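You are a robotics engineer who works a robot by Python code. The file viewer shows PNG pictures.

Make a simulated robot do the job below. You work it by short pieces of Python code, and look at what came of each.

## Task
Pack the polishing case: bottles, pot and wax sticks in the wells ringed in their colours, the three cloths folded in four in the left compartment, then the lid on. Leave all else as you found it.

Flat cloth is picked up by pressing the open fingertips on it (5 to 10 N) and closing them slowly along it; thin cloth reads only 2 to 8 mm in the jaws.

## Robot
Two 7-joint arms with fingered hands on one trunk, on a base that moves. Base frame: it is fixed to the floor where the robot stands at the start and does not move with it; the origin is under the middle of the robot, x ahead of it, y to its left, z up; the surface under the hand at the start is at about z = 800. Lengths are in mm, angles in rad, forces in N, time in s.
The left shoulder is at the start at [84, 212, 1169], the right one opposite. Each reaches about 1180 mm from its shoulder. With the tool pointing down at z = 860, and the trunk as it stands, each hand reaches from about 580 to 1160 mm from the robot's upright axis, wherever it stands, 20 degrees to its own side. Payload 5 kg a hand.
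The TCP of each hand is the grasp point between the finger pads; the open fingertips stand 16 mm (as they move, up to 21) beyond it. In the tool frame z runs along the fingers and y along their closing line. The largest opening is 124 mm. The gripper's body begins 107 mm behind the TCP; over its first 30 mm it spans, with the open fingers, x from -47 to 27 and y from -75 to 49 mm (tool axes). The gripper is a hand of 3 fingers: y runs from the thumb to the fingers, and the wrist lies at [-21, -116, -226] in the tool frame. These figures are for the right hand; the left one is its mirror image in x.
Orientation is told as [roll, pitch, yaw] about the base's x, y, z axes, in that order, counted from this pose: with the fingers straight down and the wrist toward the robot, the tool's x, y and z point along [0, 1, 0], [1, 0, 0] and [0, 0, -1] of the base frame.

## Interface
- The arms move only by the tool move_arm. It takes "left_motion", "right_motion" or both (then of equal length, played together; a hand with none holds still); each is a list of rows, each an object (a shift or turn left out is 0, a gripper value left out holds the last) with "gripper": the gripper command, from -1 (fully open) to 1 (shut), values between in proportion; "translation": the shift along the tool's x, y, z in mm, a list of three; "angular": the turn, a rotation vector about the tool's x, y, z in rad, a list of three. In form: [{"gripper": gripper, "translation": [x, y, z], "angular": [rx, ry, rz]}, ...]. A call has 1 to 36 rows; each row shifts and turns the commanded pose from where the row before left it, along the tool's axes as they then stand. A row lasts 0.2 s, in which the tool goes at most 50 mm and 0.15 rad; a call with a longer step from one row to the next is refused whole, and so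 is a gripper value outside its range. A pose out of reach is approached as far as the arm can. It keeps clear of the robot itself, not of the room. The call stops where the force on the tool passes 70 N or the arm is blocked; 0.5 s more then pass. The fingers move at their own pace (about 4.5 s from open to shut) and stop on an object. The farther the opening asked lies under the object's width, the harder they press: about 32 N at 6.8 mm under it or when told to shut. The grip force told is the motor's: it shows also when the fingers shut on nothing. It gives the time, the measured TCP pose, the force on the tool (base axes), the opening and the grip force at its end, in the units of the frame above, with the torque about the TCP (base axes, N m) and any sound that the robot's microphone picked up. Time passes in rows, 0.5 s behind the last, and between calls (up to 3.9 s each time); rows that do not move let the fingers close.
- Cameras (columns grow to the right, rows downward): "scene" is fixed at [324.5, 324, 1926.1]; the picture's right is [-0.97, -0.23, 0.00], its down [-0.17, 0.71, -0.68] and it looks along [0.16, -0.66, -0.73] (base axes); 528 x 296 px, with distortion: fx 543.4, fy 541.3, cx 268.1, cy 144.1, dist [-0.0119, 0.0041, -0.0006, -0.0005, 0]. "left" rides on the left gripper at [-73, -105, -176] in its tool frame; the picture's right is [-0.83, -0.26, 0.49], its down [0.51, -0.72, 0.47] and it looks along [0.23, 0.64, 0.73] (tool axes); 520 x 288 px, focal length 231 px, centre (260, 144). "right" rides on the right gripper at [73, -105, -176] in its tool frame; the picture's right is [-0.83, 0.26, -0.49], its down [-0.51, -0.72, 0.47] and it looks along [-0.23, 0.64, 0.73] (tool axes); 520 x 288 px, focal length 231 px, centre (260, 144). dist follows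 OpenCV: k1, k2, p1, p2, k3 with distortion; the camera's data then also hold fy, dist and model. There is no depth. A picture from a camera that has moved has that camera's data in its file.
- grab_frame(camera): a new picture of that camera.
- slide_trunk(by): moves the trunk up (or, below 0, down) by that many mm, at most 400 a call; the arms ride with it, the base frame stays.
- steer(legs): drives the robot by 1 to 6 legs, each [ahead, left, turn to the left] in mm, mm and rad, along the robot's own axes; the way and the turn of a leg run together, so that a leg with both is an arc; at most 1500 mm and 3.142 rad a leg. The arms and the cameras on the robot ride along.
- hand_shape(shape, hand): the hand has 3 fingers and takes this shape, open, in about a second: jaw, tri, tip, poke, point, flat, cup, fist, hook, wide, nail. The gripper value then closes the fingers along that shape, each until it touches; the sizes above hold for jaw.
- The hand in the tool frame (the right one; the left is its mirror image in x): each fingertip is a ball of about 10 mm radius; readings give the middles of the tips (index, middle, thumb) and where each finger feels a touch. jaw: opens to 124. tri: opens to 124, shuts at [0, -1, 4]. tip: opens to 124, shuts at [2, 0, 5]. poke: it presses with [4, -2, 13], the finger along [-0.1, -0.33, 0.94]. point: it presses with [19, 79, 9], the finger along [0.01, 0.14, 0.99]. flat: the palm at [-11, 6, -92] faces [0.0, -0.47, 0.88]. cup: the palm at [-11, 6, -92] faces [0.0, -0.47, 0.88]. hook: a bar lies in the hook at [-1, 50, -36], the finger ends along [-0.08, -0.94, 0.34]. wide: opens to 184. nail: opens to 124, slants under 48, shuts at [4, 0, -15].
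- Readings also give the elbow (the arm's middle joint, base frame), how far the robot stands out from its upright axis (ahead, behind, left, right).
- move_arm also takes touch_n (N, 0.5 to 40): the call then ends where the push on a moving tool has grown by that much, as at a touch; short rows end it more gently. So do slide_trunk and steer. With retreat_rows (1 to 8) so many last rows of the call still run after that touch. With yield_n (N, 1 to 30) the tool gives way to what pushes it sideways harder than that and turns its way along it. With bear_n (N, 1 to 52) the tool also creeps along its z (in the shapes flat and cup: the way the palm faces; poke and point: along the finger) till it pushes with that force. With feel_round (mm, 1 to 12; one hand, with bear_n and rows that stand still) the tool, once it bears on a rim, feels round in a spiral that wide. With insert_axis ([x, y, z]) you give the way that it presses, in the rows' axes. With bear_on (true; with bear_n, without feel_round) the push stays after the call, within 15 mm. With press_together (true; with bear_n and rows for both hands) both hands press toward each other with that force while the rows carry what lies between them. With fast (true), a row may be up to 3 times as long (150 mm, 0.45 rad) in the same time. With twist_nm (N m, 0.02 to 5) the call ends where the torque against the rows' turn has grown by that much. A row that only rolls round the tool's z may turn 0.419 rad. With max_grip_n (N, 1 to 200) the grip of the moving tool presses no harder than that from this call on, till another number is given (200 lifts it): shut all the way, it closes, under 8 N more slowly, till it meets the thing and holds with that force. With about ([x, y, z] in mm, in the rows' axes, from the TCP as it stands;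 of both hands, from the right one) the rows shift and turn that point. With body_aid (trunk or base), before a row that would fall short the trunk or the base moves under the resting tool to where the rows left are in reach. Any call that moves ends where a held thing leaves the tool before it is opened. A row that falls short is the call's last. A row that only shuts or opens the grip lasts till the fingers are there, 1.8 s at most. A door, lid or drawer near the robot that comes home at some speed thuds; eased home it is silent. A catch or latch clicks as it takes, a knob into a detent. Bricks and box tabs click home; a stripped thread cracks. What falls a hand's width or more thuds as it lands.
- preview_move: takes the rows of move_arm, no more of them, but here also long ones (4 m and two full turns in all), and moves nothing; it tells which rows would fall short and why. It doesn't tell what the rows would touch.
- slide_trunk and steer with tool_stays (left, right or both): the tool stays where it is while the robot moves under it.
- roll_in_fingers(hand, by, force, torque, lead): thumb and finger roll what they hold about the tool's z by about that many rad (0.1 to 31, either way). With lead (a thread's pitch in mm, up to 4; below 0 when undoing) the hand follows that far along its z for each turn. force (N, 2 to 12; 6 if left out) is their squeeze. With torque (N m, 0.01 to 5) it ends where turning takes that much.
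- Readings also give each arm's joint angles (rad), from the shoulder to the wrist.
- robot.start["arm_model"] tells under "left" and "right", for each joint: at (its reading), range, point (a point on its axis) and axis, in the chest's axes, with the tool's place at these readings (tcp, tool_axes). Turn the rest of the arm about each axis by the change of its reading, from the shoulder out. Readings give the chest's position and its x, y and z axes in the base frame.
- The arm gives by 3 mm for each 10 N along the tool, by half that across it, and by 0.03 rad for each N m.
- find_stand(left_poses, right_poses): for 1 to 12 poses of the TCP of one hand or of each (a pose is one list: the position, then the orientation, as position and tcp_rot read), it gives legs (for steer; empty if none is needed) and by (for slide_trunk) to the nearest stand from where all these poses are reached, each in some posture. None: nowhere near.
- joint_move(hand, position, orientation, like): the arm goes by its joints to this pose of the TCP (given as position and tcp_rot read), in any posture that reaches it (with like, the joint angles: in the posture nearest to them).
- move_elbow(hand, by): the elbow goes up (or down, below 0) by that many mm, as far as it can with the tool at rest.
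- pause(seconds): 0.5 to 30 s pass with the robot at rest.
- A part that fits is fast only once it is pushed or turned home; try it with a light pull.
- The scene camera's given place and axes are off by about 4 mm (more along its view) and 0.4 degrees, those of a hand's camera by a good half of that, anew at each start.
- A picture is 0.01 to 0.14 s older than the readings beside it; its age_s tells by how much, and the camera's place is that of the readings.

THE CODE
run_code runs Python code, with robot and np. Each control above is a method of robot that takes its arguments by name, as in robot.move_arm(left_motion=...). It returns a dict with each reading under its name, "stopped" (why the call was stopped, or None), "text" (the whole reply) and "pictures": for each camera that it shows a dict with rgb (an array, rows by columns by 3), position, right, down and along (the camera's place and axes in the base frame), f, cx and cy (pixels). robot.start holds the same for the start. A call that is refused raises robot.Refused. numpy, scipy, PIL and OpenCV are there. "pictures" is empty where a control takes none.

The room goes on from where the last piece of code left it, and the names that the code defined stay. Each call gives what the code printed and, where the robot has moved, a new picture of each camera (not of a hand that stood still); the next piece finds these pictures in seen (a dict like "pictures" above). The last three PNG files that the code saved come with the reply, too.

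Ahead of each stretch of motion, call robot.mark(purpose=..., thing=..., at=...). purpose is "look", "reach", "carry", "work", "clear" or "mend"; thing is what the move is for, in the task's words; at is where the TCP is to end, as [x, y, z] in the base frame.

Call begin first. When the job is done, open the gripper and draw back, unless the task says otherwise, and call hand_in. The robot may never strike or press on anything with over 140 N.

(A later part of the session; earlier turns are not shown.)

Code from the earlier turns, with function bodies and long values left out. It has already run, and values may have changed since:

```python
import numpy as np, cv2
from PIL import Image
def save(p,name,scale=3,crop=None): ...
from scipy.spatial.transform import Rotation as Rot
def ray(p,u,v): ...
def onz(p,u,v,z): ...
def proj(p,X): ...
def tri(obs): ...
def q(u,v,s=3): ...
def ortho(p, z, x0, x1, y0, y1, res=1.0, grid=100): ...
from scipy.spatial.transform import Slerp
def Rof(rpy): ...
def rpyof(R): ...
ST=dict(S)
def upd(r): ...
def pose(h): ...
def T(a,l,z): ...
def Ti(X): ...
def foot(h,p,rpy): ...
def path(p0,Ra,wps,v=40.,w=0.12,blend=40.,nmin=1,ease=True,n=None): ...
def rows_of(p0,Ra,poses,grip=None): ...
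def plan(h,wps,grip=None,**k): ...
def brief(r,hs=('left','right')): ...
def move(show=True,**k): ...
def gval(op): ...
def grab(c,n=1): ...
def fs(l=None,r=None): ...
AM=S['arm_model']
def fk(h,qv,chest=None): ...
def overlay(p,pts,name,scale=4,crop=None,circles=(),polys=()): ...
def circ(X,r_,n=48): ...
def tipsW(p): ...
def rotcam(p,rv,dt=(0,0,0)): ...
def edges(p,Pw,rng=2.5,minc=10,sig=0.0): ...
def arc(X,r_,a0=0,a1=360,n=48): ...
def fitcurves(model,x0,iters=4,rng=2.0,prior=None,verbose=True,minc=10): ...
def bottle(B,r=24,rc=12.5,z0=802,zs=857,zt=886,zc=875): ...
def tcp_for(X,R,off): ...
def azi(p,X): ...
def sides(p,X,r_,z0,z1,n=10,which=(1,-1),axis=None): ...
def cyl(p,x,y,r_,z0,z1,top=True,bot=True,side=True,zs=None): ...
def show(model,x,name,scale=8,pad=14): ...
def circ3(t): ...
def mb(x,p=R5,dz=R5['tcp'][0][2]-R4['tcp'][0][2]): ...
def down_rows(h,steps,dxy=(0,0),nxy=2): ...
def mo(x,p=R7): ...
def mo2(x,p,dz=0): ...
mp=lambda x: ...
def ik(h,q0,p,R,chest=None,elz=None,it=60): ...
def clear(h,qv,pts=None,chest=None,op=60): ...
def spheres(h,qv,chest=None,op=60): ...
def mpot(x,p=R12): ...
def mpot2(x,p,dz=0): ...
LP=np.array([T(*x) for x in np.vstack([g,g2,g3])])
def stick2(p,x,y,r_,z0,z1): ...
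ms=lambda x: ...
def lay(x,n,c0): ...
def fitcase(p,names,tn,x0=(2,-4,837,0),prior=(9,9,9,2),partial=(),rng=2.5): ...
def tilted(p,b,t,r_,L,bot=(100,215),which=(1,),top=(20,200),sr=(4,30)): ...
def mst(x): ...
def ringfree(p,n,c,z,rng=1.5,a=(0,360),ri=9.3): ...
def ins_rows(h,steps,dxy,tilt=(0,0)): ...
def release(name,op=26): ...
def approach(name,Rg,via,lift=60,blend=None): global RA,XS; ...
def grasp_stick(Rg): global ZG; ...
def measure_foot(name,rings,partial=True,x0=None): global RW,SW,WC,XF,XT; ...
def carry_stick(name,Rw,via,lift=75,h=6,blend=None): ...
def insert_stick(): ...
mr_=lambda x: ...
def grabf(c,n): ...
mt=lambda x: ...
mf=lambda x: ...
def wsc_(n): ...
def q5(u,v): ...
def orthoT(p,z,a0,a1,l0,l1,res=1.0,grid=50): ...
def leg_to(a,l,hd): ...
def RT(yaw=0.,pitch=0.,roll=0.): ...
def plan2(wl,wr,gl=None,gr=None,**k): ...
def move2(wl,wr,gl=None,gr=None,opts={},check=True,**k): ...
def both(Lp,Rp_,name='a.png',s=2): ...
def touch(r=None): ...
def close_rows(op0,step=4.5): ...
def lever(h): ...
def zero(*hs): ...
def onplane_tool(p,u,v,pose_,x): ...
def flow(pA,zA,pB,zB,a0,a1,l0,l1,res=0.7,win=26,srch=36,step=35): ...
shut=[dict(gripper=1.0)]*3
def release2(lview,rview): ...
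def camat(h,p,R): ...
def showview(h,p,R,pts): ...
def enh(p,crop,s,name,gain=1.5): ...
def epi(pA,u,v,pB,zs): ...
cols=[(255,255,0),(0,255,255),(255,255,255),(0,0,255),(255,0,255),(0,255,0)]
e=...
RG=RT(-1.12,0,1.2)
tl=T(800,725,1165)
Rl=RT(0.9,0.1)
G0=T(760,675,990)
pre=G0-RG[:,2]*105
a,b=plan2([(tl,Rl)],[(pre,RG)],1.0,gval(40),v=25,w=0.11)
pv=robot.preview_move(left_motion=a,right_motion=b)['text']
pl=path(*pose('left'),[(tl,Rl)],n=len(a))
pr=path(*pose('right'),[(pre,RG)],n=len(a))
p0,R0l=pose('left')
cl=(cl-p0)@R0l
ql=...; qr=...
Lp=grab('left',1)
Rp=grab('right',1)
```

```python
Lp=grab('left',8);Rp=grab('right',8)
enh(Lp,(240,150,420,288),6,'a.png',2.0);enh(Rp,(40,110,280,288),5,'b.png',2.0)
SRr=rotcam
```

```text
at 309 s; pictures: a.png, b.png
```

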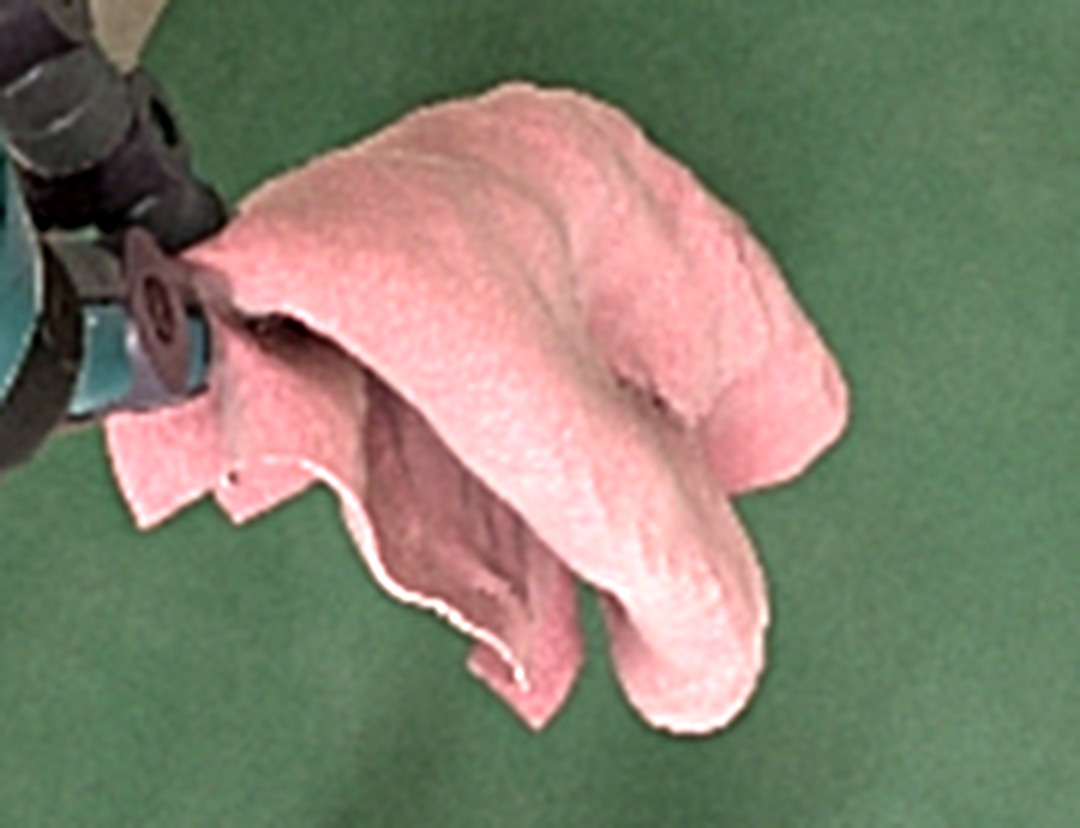

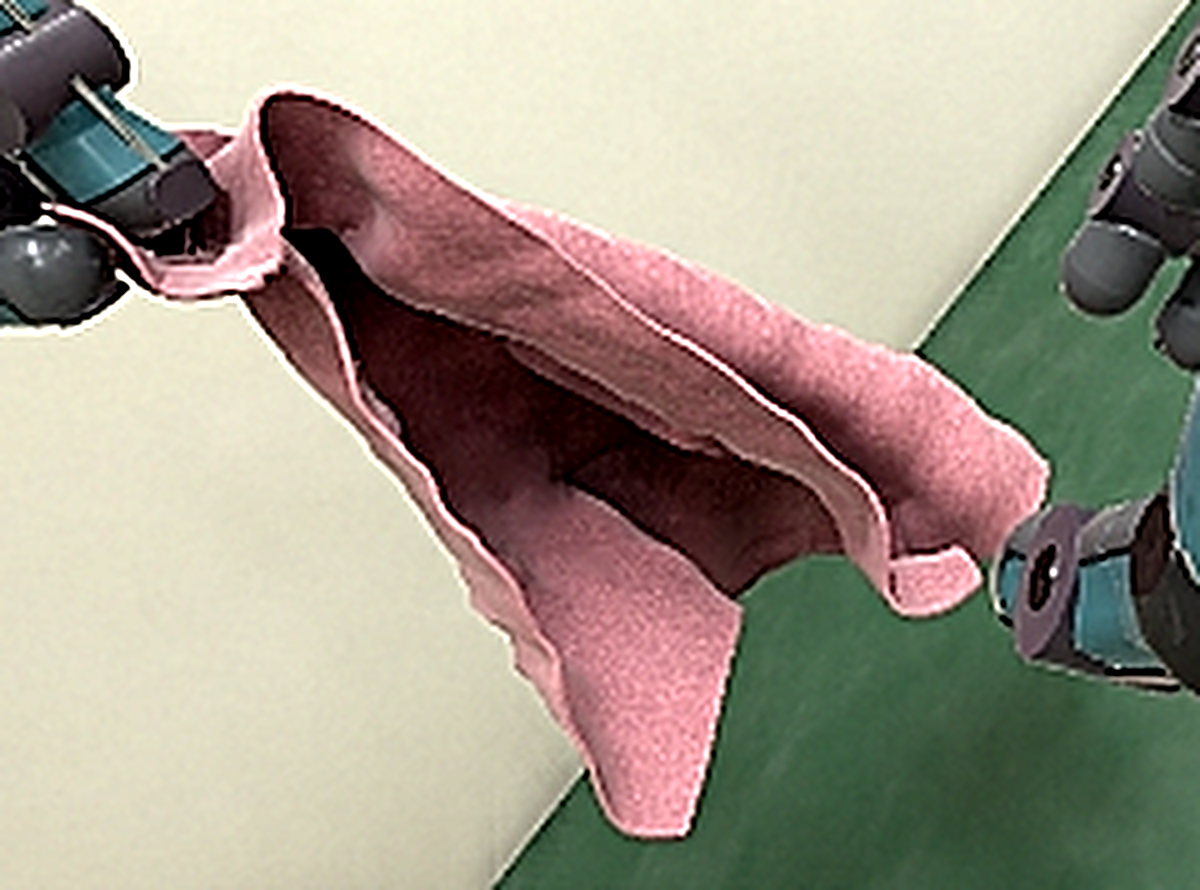

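```python
fL=lambda u,v:(240+(u+.5)/6-.5,150+(v+.5)/6-.5)
fR=lambda u,v:(40+(u+.5)/5-.5,110+(v+.5)/5-.5)
def polyd(pts,x):
    pts=np.array(pts,float);best=(1e9,None)
    for i in range(len(pts)-1):
        d=pts[i+1]-pts[i];t=np.clip((x-pts[i])@d/(d@d),0,1);c=pts[i]+t*d;e=np.linalg.norm(x-c)
        if e<best[0]: best=(e,c)
    return best
pR,RRr=pose('right')
for nm,l_,r_ in [('D',(540,728),(980,575)),('kink',(470,662),(900,612)),('kink in',(525,690),(872,497)),('B',(238,522),(690,835)),('B2',(238,522),(620,835)),('A',(145,527),(45,207))]:
    X,e=tri([(Lp,*fL(*l_)),(Rp,*fR(*r_))]);print(nm,Ti(X),e,'tool',np.round(RRr.T@(X-pR)))
edgeL=[fL(*x) for x in [(330,478),(360,530),(385,580),(410,600),(450,612),(500,645),(520,665),(525,690)]]
for r_ in [(500,205),(650,320),(720,365),(790,420),(850,475),(875,505)]:
    best=min(((polyd(edgeL,proj(Lp,np.array([o+d*s]))[0])[0],s) for o,d in [ray(Rp,*fR(*r_))] for s in np.arange(200,420,1.)))
    o,d=ray(Rp,*fR(*r_));X=o+d*best[1];print(r_,round(best[0],1),Ti(X),'tool',np.round(RRr.T@(X-pR)))
# flute 2 outline
for nm,l_,r_ in [('f2 tip',(700,730),(1045,470)),('f2 b',(760,680),(915,355)),('bottom in',(580,655),(950,548))]:
    X,e=tri([(Lp,*fL(*l_)),(Rp,*fR(*r_))]);print(nm,Ti(X),e,'tool',np.round(RRr.T@(X-pR)))
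big=cv2.resize(Lp['rgb'][150:288,240:420],None,fx=6,fy=6,interpolation=cv2.INTER_CUBIC);big=np.clip(big*1.6,0,255).astype(np.uint8)
for r_,c in zip([(980,575),(900,612),(872,497),(1045,470),(915,355),(990,555)],cols):
    o,d=ray(Rp,*fR(*r_))
    for s in range(260,400,15):
        X=o+d*s;uv=proj(Lp,np.array([X]))[0];pt=(int((uv[0]+.5-240)*6),int((uv[1]+.5-150)*6));cv2.circle(big,pt,2,c,-1);cv2.putText(big,str(s),(pt[0]+4,pt[1]),0,0.35,c,1)
Image.fromarray(big).save('a.png')
```

```text
D [747.88 672.87 973.57] [3.8, 3.8] tool [-19.  -3. 100.]
kink [753.43 690.84 983.1 ] [3.7, 3.7] tool [ -5. -17. 109.]
kink in [ 757.82  673.11 1006.54] [3.5, 3.5] tool [15.  1. 96.]
B [753.71 753.67 994.46] [3.5, 3.5] tool [ 16. -73. 130.]
B2 [ 754.75  754.66 1006.56] [2.1, 2.1] tool [ 28. -73. 127.]
A [ 768.4   706.49 1164.88] [7.0, 7.0] tool [172. -23.  61.]
(500, 205) 0.3 [ 776.24  667.55 1112.67] tool [119.  15.  71.]
(650, 320) 0.3 [ 770.79  667.89 1072.9 ] tool [80. 12. 81.]
(720, 365) 0.7 [ 764.61  666.53 1055.42] tool [62. 11. 82.]
(790, 420) 4.1 [ 761.91  666.91 1034.1 ] tool [41.  9. 87.]
(850, 475) 5.7 [ 759.18  668.69 1013.62] tool [22.  6. 93.]
(875, 505) 5.4 [ 757.96  670.78 1003.59] tool [12.  3. 97.]
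f2 tip [764.99 642.23 963.14] [5.2, 5.2] tool [-28.  32. 106.]
f2 b [ 784.52  635.34 1006.23] [1.4, 1.4] tool [ 17.  47. 104.]
bottom in [766.86 671.69 972.4 ] [3.4, 3.4] tool [-14.   6. 116.]
at 309 s; pictures: a.png
```

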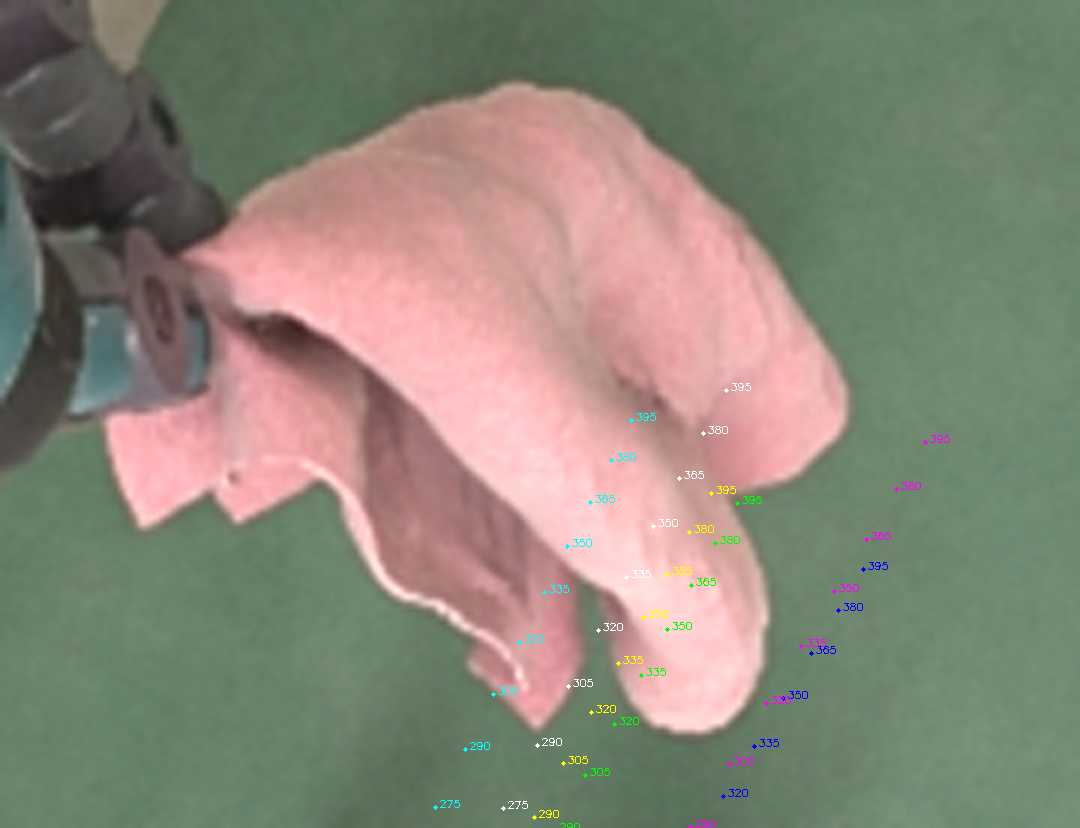

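```python
G=pR+RRr@np.array([6,-9,121.])
robot.mark(purpose='reach',thing='pink cloth',at=[float(x) for x in G])
rows=plan('right',[(pR+RRr@np.array([6,-9,60.]),RRr),(G,RRr)],gval(40),v=15,blend=25)
r=move(right_motion=rows);touch()
Lp=grab('left',2);Rp=grab('right',2)
enh(Lp,(240,130,440,288),5,'a.png',2.0);enh(Rp,(60,60,360,288),4,'b.png',2.0)
```

```text
t 311.5 stopped: None
  right [929.5, 456.1, 990.1] T [771.4  690.61 990.1 ] [1.199, -0.004, -1.391] F [-0.5, -0.2, 0.3] M [0.01, 0.03, 0.04] open 40.3 grip 0.0 elbow [449.0, 164.1, 1084.9]
   left_fingertips: [[-9.2, 3.1, 5.0], [16.0, 2.1, 5.1], [-0.4, -12.3, 3.4]]
   right_fingertips: [[9.0, 30.5, 5.1], [-15.1, 30.0, 5.4], [-0.5, -30.8, 4.1]]
at 312 s; pictures: scene, right, a.png, b.png
```

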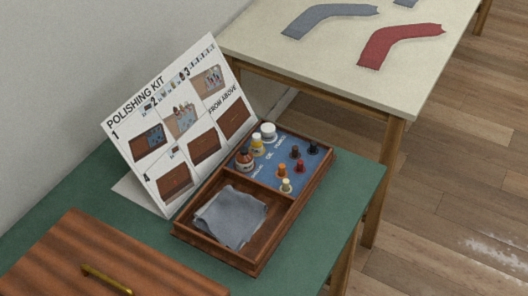

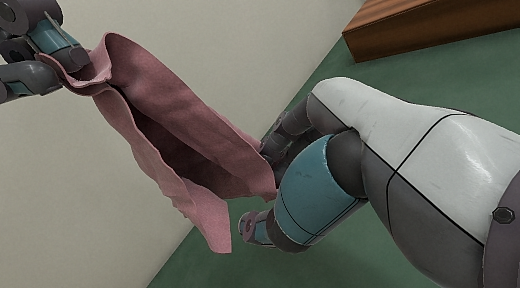

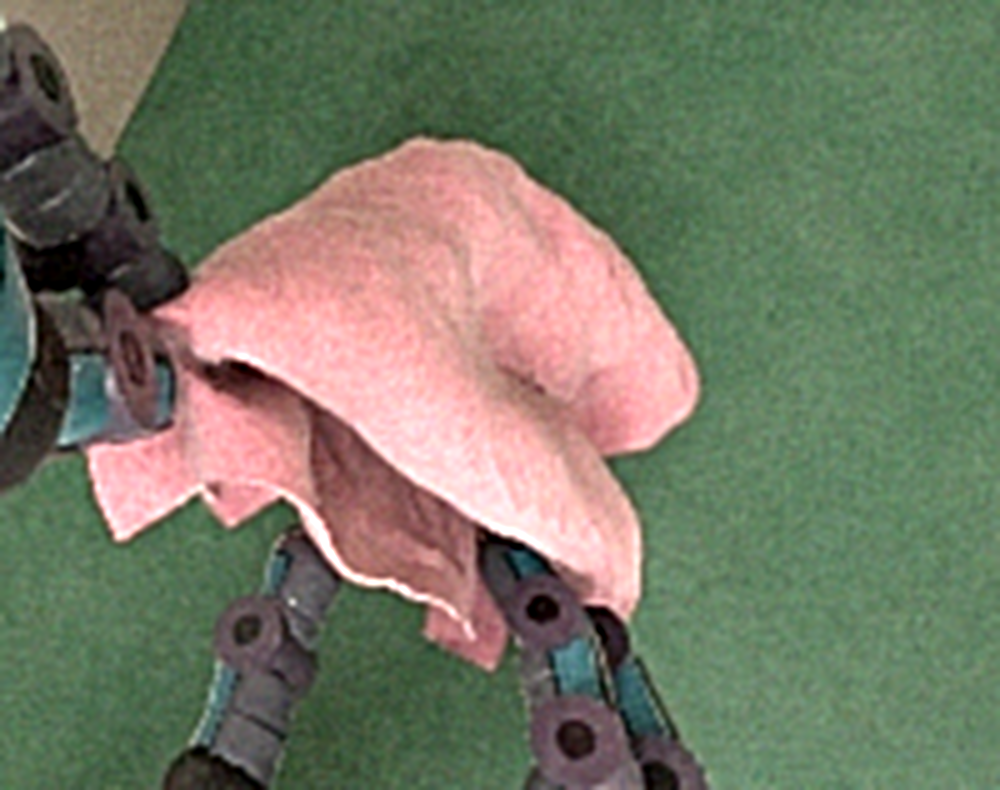

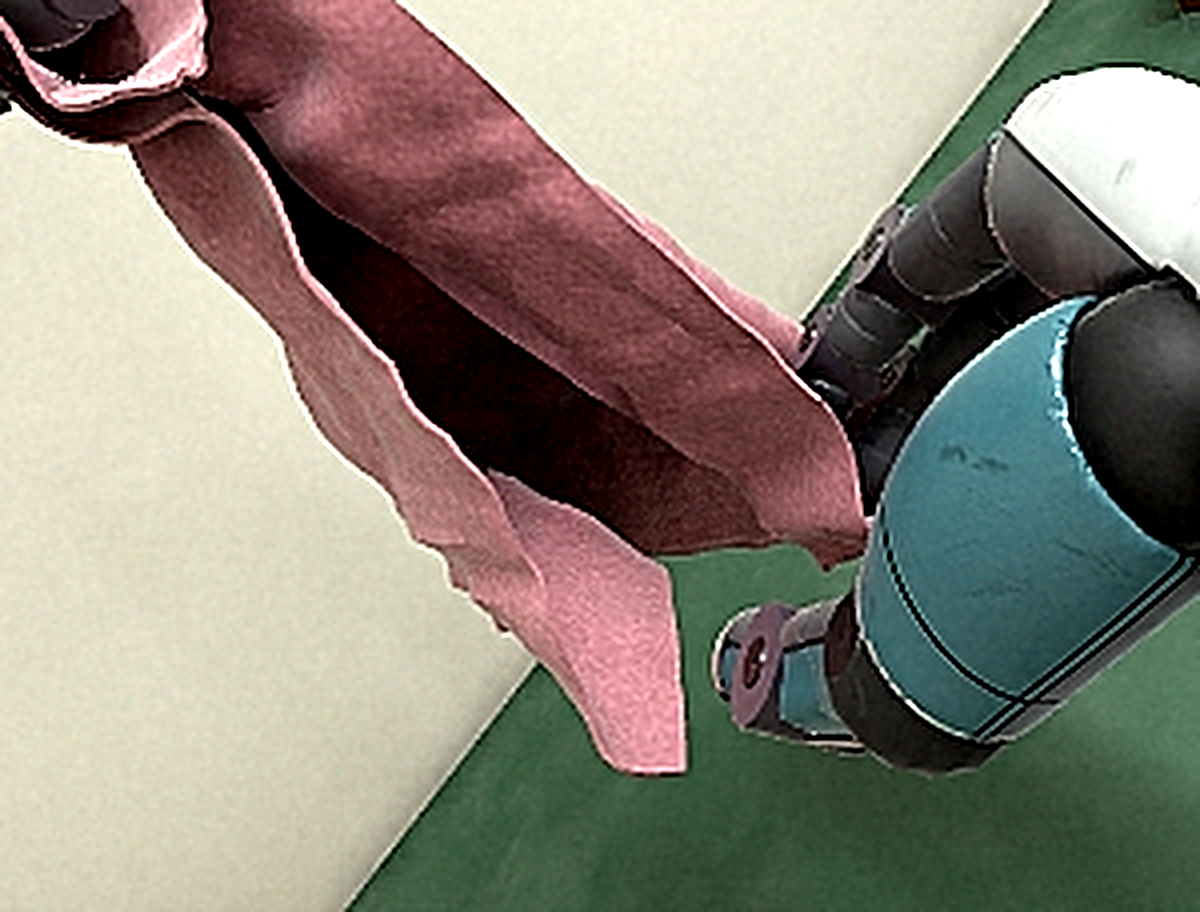

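```python
robot.mark(purpose='work',thing='pink cloth',at=[float(x) for x in G])
r=move(right_motion=shut[:2]);touch()
Lp=grab('left',2);Rp=grab('right',2)
enh(Lp,(240,130,440,288),5,'a.png',2.0);enh(Rp,(60,60,360,288),4,'b.png',2.0)
```

```text
t 314.9 stopped: None
  right [929.5, 456.2, 990.1] T [771.37 690.7  990.1 ] [1.199, -0.004, -1.391] F [-0.1, 0.0, 0.7] M [0.04, 0.08, -0.02] open 0.0 grip 31.7 elbow [449.0, 164.1, 1084.9]
   left_fingertips: [[-9.2, 3.1, 5.0], [16.0, 2.1, 5.1], [-0.4, -12.3, 3.4]]
   right_fingertips: [[7.4, 4.1, 4.2], [-16.7, 5.1, 4.8], [-2.4, -6.3, 3.9]]
at 316 s; pictures: scene, right, a.png, b.png
```

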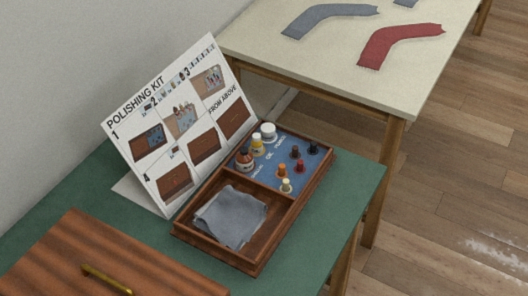

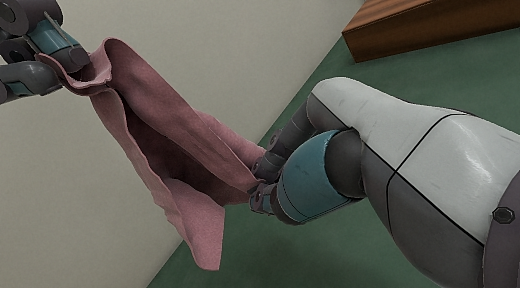

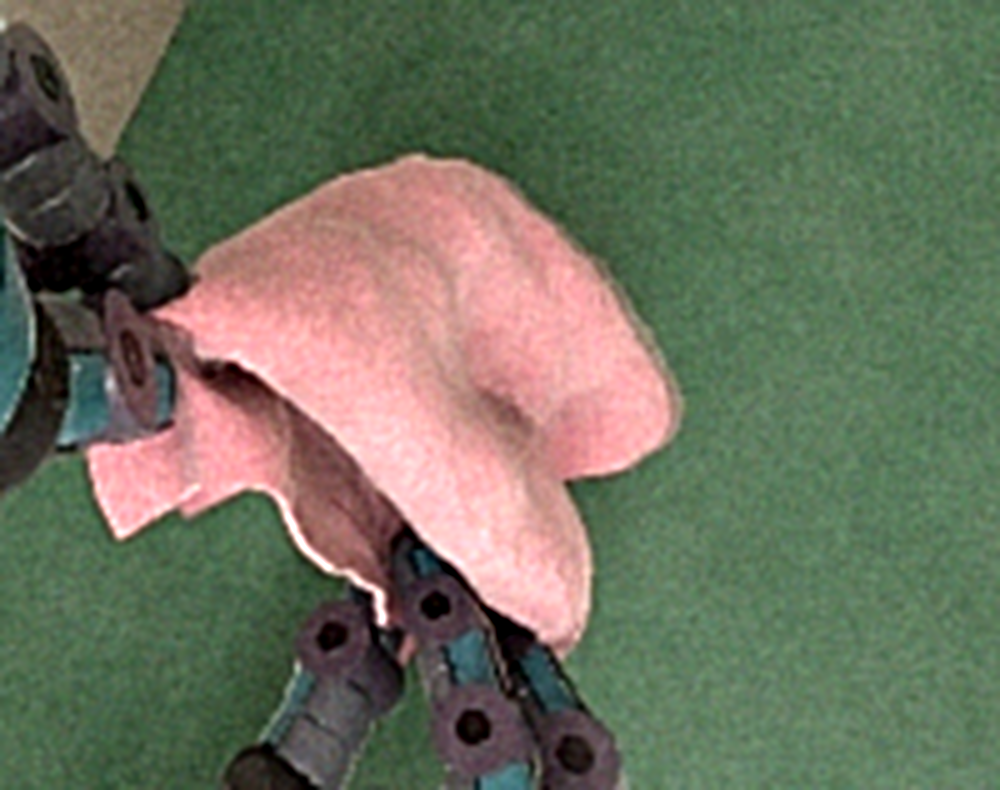

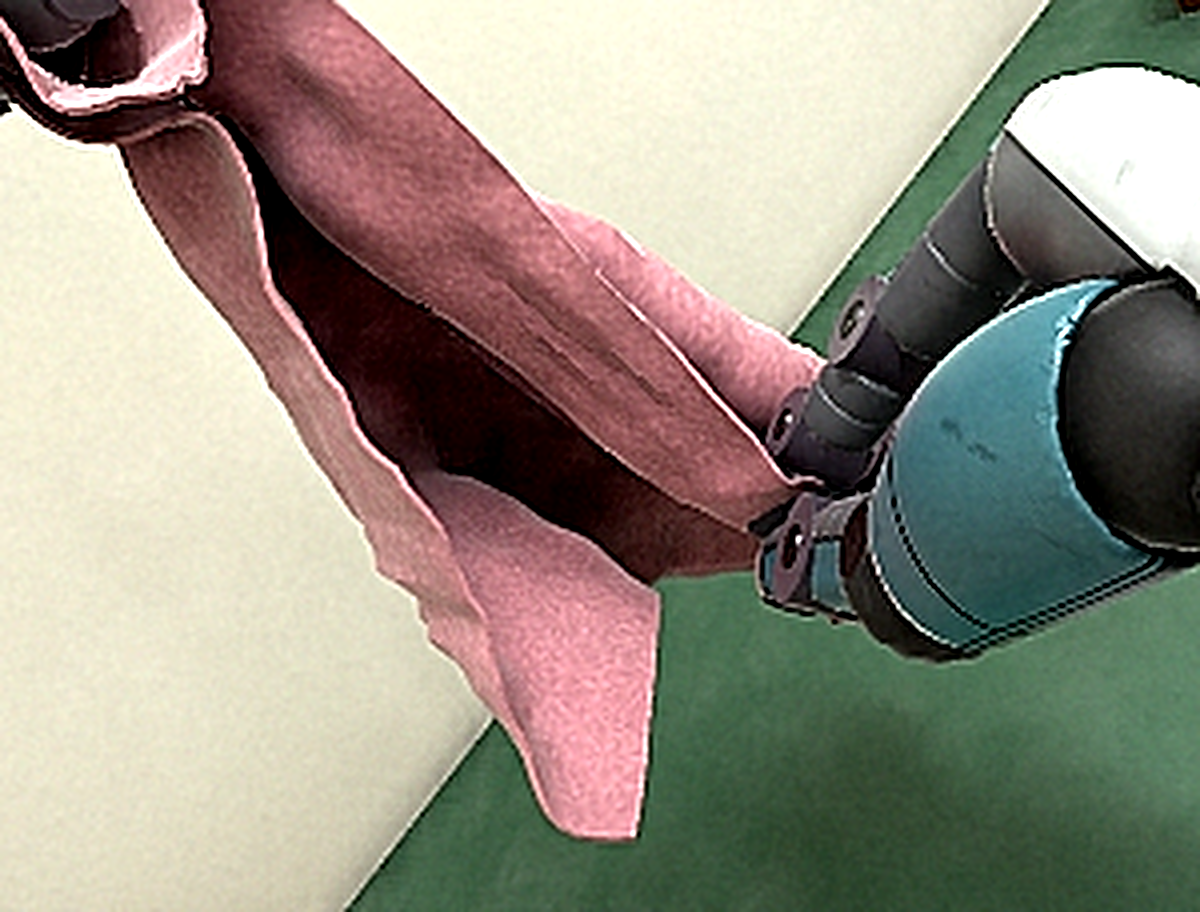

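```python
def arcplan(pl1,Rl1,d1,Rr1,n):
    pl0,Rl0=pose('left');pr0,Rr0=pose('right');d0=pr0-pl0
    wt=np.ones(n);wt[0]=wt[-1]=0.4;wt[1]=wt[-2]=0.8;ts=np.cumsum(wt)/wt.sum()
    sL=Slerp([0,1],Rot.from_matrix([Rl0,Rl1]));sR=Slerp([0,1],Rot.from_matrix([Rr0,Rr1]))
    u0=d0/np.linalg.norm(d0);u1=d1/np.linalg.norm(d1);om=np.arccos(u0@u1)
    L=[];Rr=[]
    for t in np.minimum(ts,1):
        u=(np.sin((1-t)*om)*u0+np.sin(t*om)*u1)/np.sin(om);r_=(1-t)*np.linalg.norm(d0)+t*np.linalg.norm(d1)-8*np.sin(np.pi*t)
        p=(1-t)*pl0+t*pl1;L.append((p,sL(t).as_matrix()));Rr.append((p+u*r_,sR(t).as_matrix()))
    return L,Rr
def handclear(L,Rr):
    ql=ST['left_joint angles'];qr=ST['right_joint angles'];out=[]
    for (p1,R1),(p2,R2) in zip(L,Rr):
        ql,_=ik('left',ql,p1,R1);qr,_=ik('right',qr,p2,R2)
        out.append(min((round(np.linalg.norm(c1-c2)-r1-r2),n1,n2) for c1,r1,n1 in spheres('left',ql,op=0) for c2,r2,n2 in spheres('right',qr,op=0)))
    return out
L_,R_=arcplan(T(850,640,1090),RT(-0.3,0),T(0,-178,0),RT(0.3,0),22)
a=rows_of(*pose('left'),L_,1.0);b=rows_of(*pose('right'),R_,1.0)
print(robot.preview_move(left_motion=a,right_motion=b)['text']);print(handclear(L_,R_))
print(max(np.linalg.norm(x['angular']) for x in b))
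```

```text
every row is in reach
left fingertips at the last pose, as now bent (base frame): [[989.0, 377.0, 1085.0], [1002.0, 399.0, 1085.0], [981.0, 393.0, 1086.0]]
right fingertips at the last pose, as now bent (base frame): [[946.0, 223.0, 1085.0], [948.0, 199.0, 1084.0], [936.0, 212.0, 1085.0]]
[(139, 'tip', 'thumb'), (137, 'tip', 'thumb'), (135, 'tip', 'thumb'), (133, 'tip', 'thumb'), (132, 'tip', 'thumb'), (131, 'tip', 'thumb'), (130, 'tip', 'thumb'), (131, 'tip', 'thumb'), (131, 'tip', 'thumb'), (130, 'cam', 'cam'), (115, 'cam', 'cam'), (101, 'cam', 'cam'), (87, 'cam', 'cam'), (75, 'cam', 'cam'), (65, 'cam', 'cam'), (56, 'cam', 'cam'), (50, 'cam', 'cam'), (46, 'cam', 'cam'), (46, 'cam', 'cam'), (48, 'cam', 'cam'), (51, 'cam', 'cam'), (53, 'cam', 'cam')]
0.0874756016808189
at 316 s; pictures: scene
```

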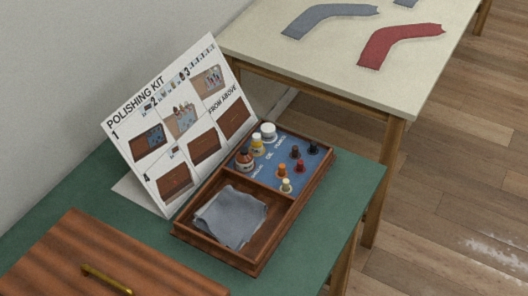

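```python
robot.mark(purpose='work',thing='pink cloth',at=[float(x) for x in T(850,462,1090)])
r=move(left_motion=a,right_motion=b);touch()
Lp=grab('left',2);Rp=grab('right',2);both(Lp,Rp)
```

```text
t 321.3 stopped: None
  left [991.3, 386.7, 1090.4] T [ 849.68  640.52 1090.4 ] [-0.002, 0.005, -0.569] F [0.0, 0.3, -0.2] M [-0.08, 0.01, 0.0] open 0.0 grip 32.0 elbow [613.1, 795.9, 1360.1]
  right [943.1, 214.4, 1088.6] T [ 849.9  461.6 1088.6] [0.0, -0.002, 0.019] F [-0.1, 0.6, 0.3] M [-0.04, -0.01, -0.07] open 0.0 grip 31.8 elbow [478.0, -77.8, 1359.1]
   left_fingertips: [[-9.2, 3.1, 5.0], [16.0, 2.1, 5.1], [0.6, -11.5, 4.1]]
   right_fingertips: [[8.4, 3.6, 5.3], [-16.3, 5.9, 6.6], [-2.4, -6.3, 3.9]]
at 323 s; pictures: scene, right, left, a.png
```

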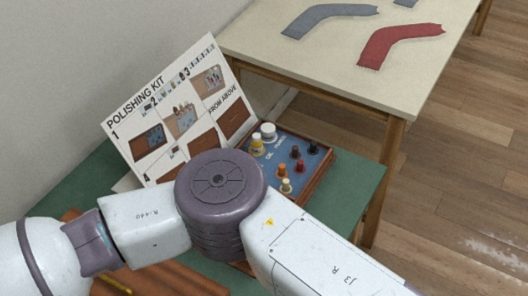

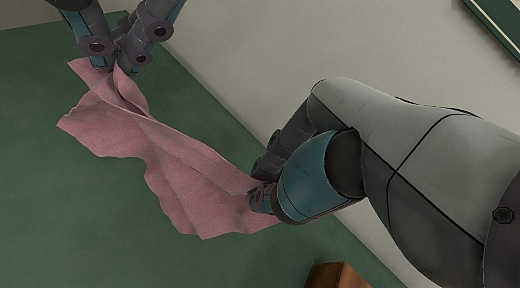

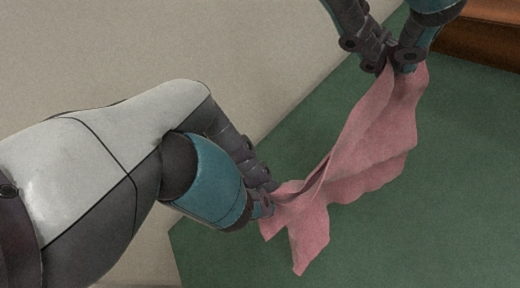

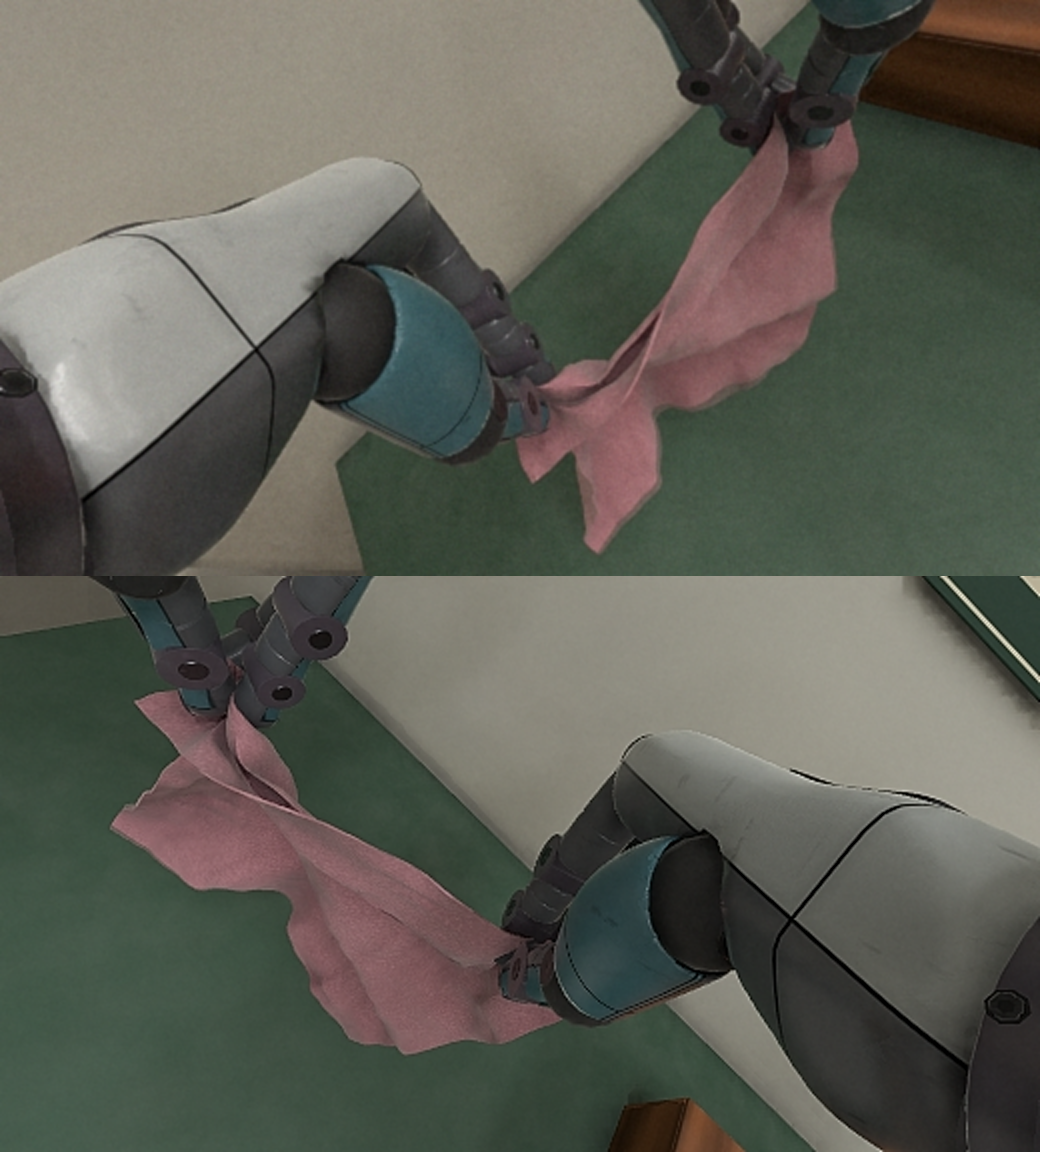

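```python
Lp=grab('left',4);Rp=grab('right',4)
enh(Lp,(240,40,450,288),4,'a.png',1.7);enh(Rp,(40,40,300,260),4,'b.png',1.7)
big=cv2.resize(Lp['rgb'][40:288,240:450],None,fx=4,fy=4,interpolation=cv2.INTER_CUBIC);big=np.clip(big*1.6,0,255).astype(np.uint8)
for (u,v),c in zip([(56,125),(98,156),(145,160),(178,232),(201,238),(240,232),(278,223)],cols+[(0,0,0)]):
    for z,uv,X in epi(Rp,u,v,Lp,range(830,1001,20)):
        pt=(int((uv[0]+.5-240)*4),int((uv[1]+.5-40)*4));cv2.circle(big,pt,2,c,-1)
        if z%40==30: cv2.putText(big,str(z),(pt[0]+4,pt[1]),0,0.35,c,1)
    print((u,v),[X for z,uv,X in epi(Rp,u,v,Lp,range(830,1001,40))])
Image.fromarray(big).save('c.png')
```

```text
(56, 125) [[841.0, 753.0, 830.0], [831.0, 730.0, 870.0], [821.0, 707.0, 910.0], [810.0, 683.0, 950.0], [800.0, 660.0, 990.0]]
(98, 156) [[851.0, 671.0, 830.0], [839.0, 655.0, 870.0], [828.0, 639.0, 910.0], [817.0, 624.0, 950.0], [805.0, 608.0, 990.0]]
(145, 160) [[901.0, 618.0, 830.0], [885.0, 607.0, 870.0], [869.0, 597.0, 910.0], [853.0, 586.0, 950.0], [837.0, 575.0, 990.0]]
(178, 232) [[849.0, 482.0, 830.0], [837.0, 484.0, 870.0], [826.0, 486.0, 910.0], [815.0, 487.0, 950.0], [804.0, 489.0, 990.0]]
(201, 238) [[867.0, 444.0, 830.0], [854.0, 450.0, 870.0], [842.0, 455.0, 910.0], [829.0, 460.0, 950.0], [816.0, 465.0, 990.0]]
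(240, 232) [[925.0, 392.0, 830.0], [907.0, 402.0, 870.0], [889.0, 412.0, 910.0], [871.0, 422.0, 950.0], [853.0, 432.0, 990.0]]
(278, 223) [[1000.0, 332.0, 830.0], [975.0, 348.0, 870.0], [950.0, 363.0, 910.0], [925.0, 379.0, 950.0], [900.0, 394.0, 990.0]]
at 323 s; pictures: a.png, b.png, c.png
```

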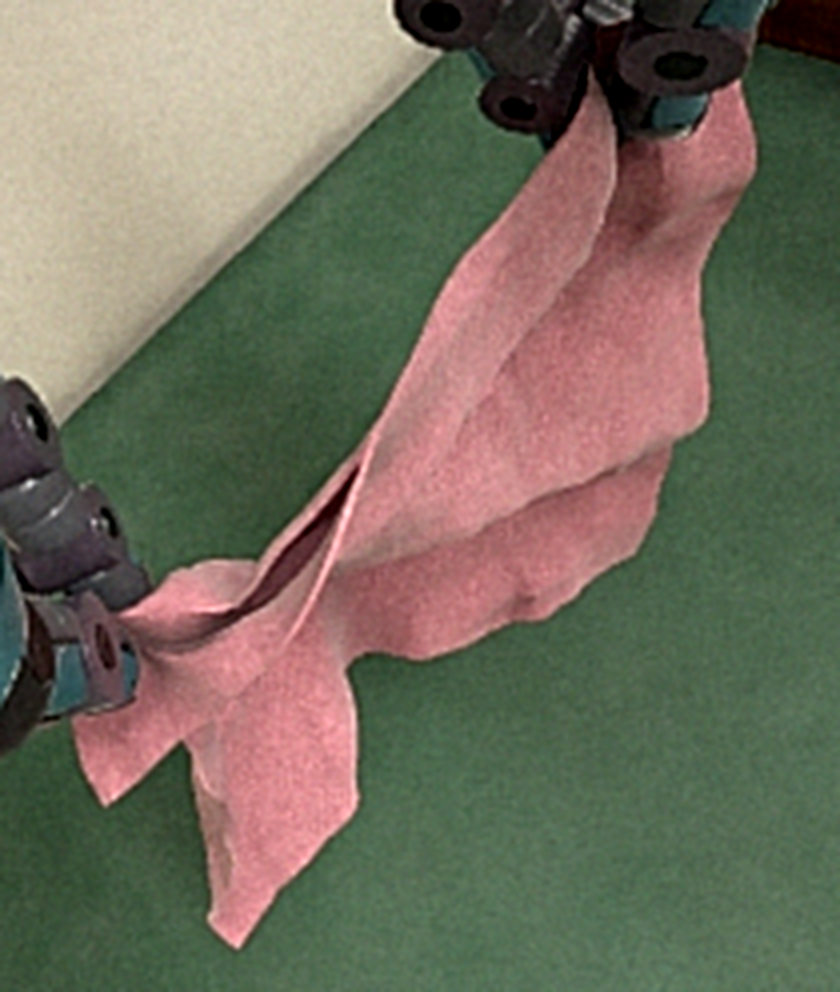

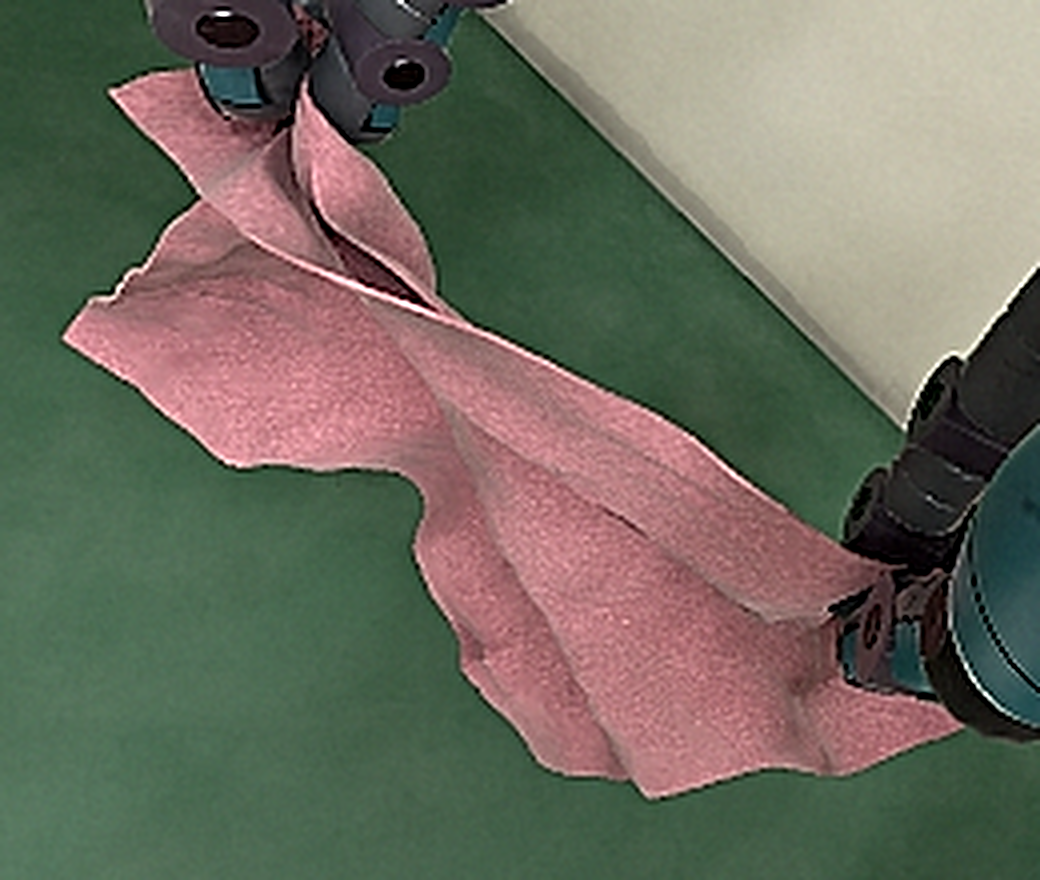

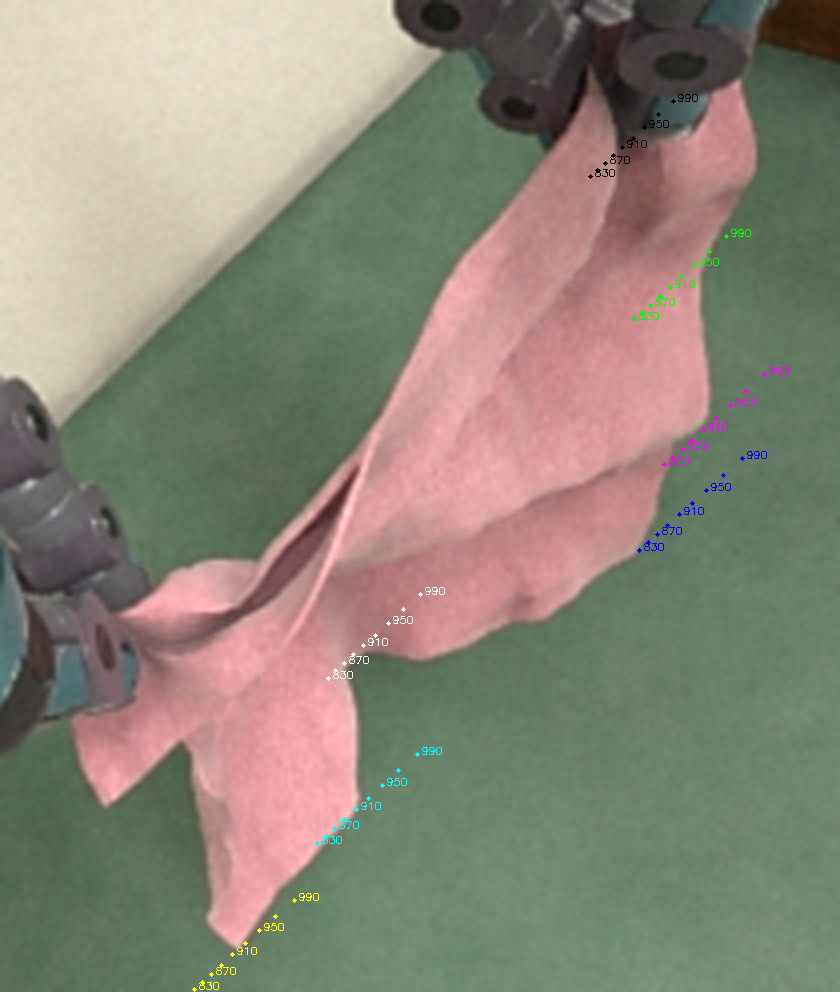

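```python
robot.mark(purpose='work',thing='pink cloth',at=[float(x) for x in T(622,463,833)])
Rl=RT(-0.3,0);Rr1=RT(0.3,0)
wl=[(T(885,640,1062),Rl),(T(805,640,955),Rl),(T(720,640,865),Rl),(T(680,640,828),Rl)]
wr=[(T(880,462,1060),Rr1),(T(775,463,953),Rr1),(T(672,463,866),Rr1),(T(622,463,835),Rr1)]
# same timing for both hands
nl=path(*pose('left'),wl,v=16,blend=[15,40,25]);n=len(nl);print(n)
nr=path(*pose('right'),wr,v=16,blend=[15,40,25],n=n)
print([int(np.linalg.norm(x[0]-y[0])) for x,y in zip(nl,nr)],min(handclear(nl,nr)))
r=move2(wl,wr,1.0,1.0,v=16,blend=[15,40,25],n=n+2)
touch()
Lp=grab('left',3);Rp=grab('right',3);both(Lp,Rp)
A=orthoT(Lp,803,560,920,380,740,0.6);B=orthoT(Rp,807,560,920,380,740,0.6)
Image.fromarray(np.hstack([A,B])).save('b.png')
```

```text
24
[178, 178, 178, 178, 178, 178, 178, 178, 178, 179, 179, 179, 180, 180, 180, 181, 181, 182, 182, 183, 184, 185, 185, 186] (52, 'cam', 'cam')
t 328.5 stopped: None
  left [829.1, 432.4, 827.2] T [681.16 640.62 827.2 ] [0.002, -0.005, -0.576] F [-0.8, 0.3, 0.0] M [-0.14, -0.03, 0.0] open 0.0 grip 32.0 elbow [548.0, 863.0, 1242.8]
  right [723.7, 277.3, 835.5] T [621.66 462.79 835.5 ] [0.0, 0.002, 0.028] F [0.5, 0.8, -0.1] M [-0.02, -0.01, -0.06] open 0.0 grip 32.2 elbow [414.2, -116.0, 1210.0]
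   left_fingertips: [[-9.2, 3.1, 5.0], [16.0, 2.1, 5.1], [0.6, -11.5, 4.1]]
   right_fingertips: [[8.4, 3.6, 5.3], [-16.3, 5.9, 6.6], [-2.4, -6.3, 3.9]]
at 329 s; pictures: scene, right, left, a.png, b.png
```

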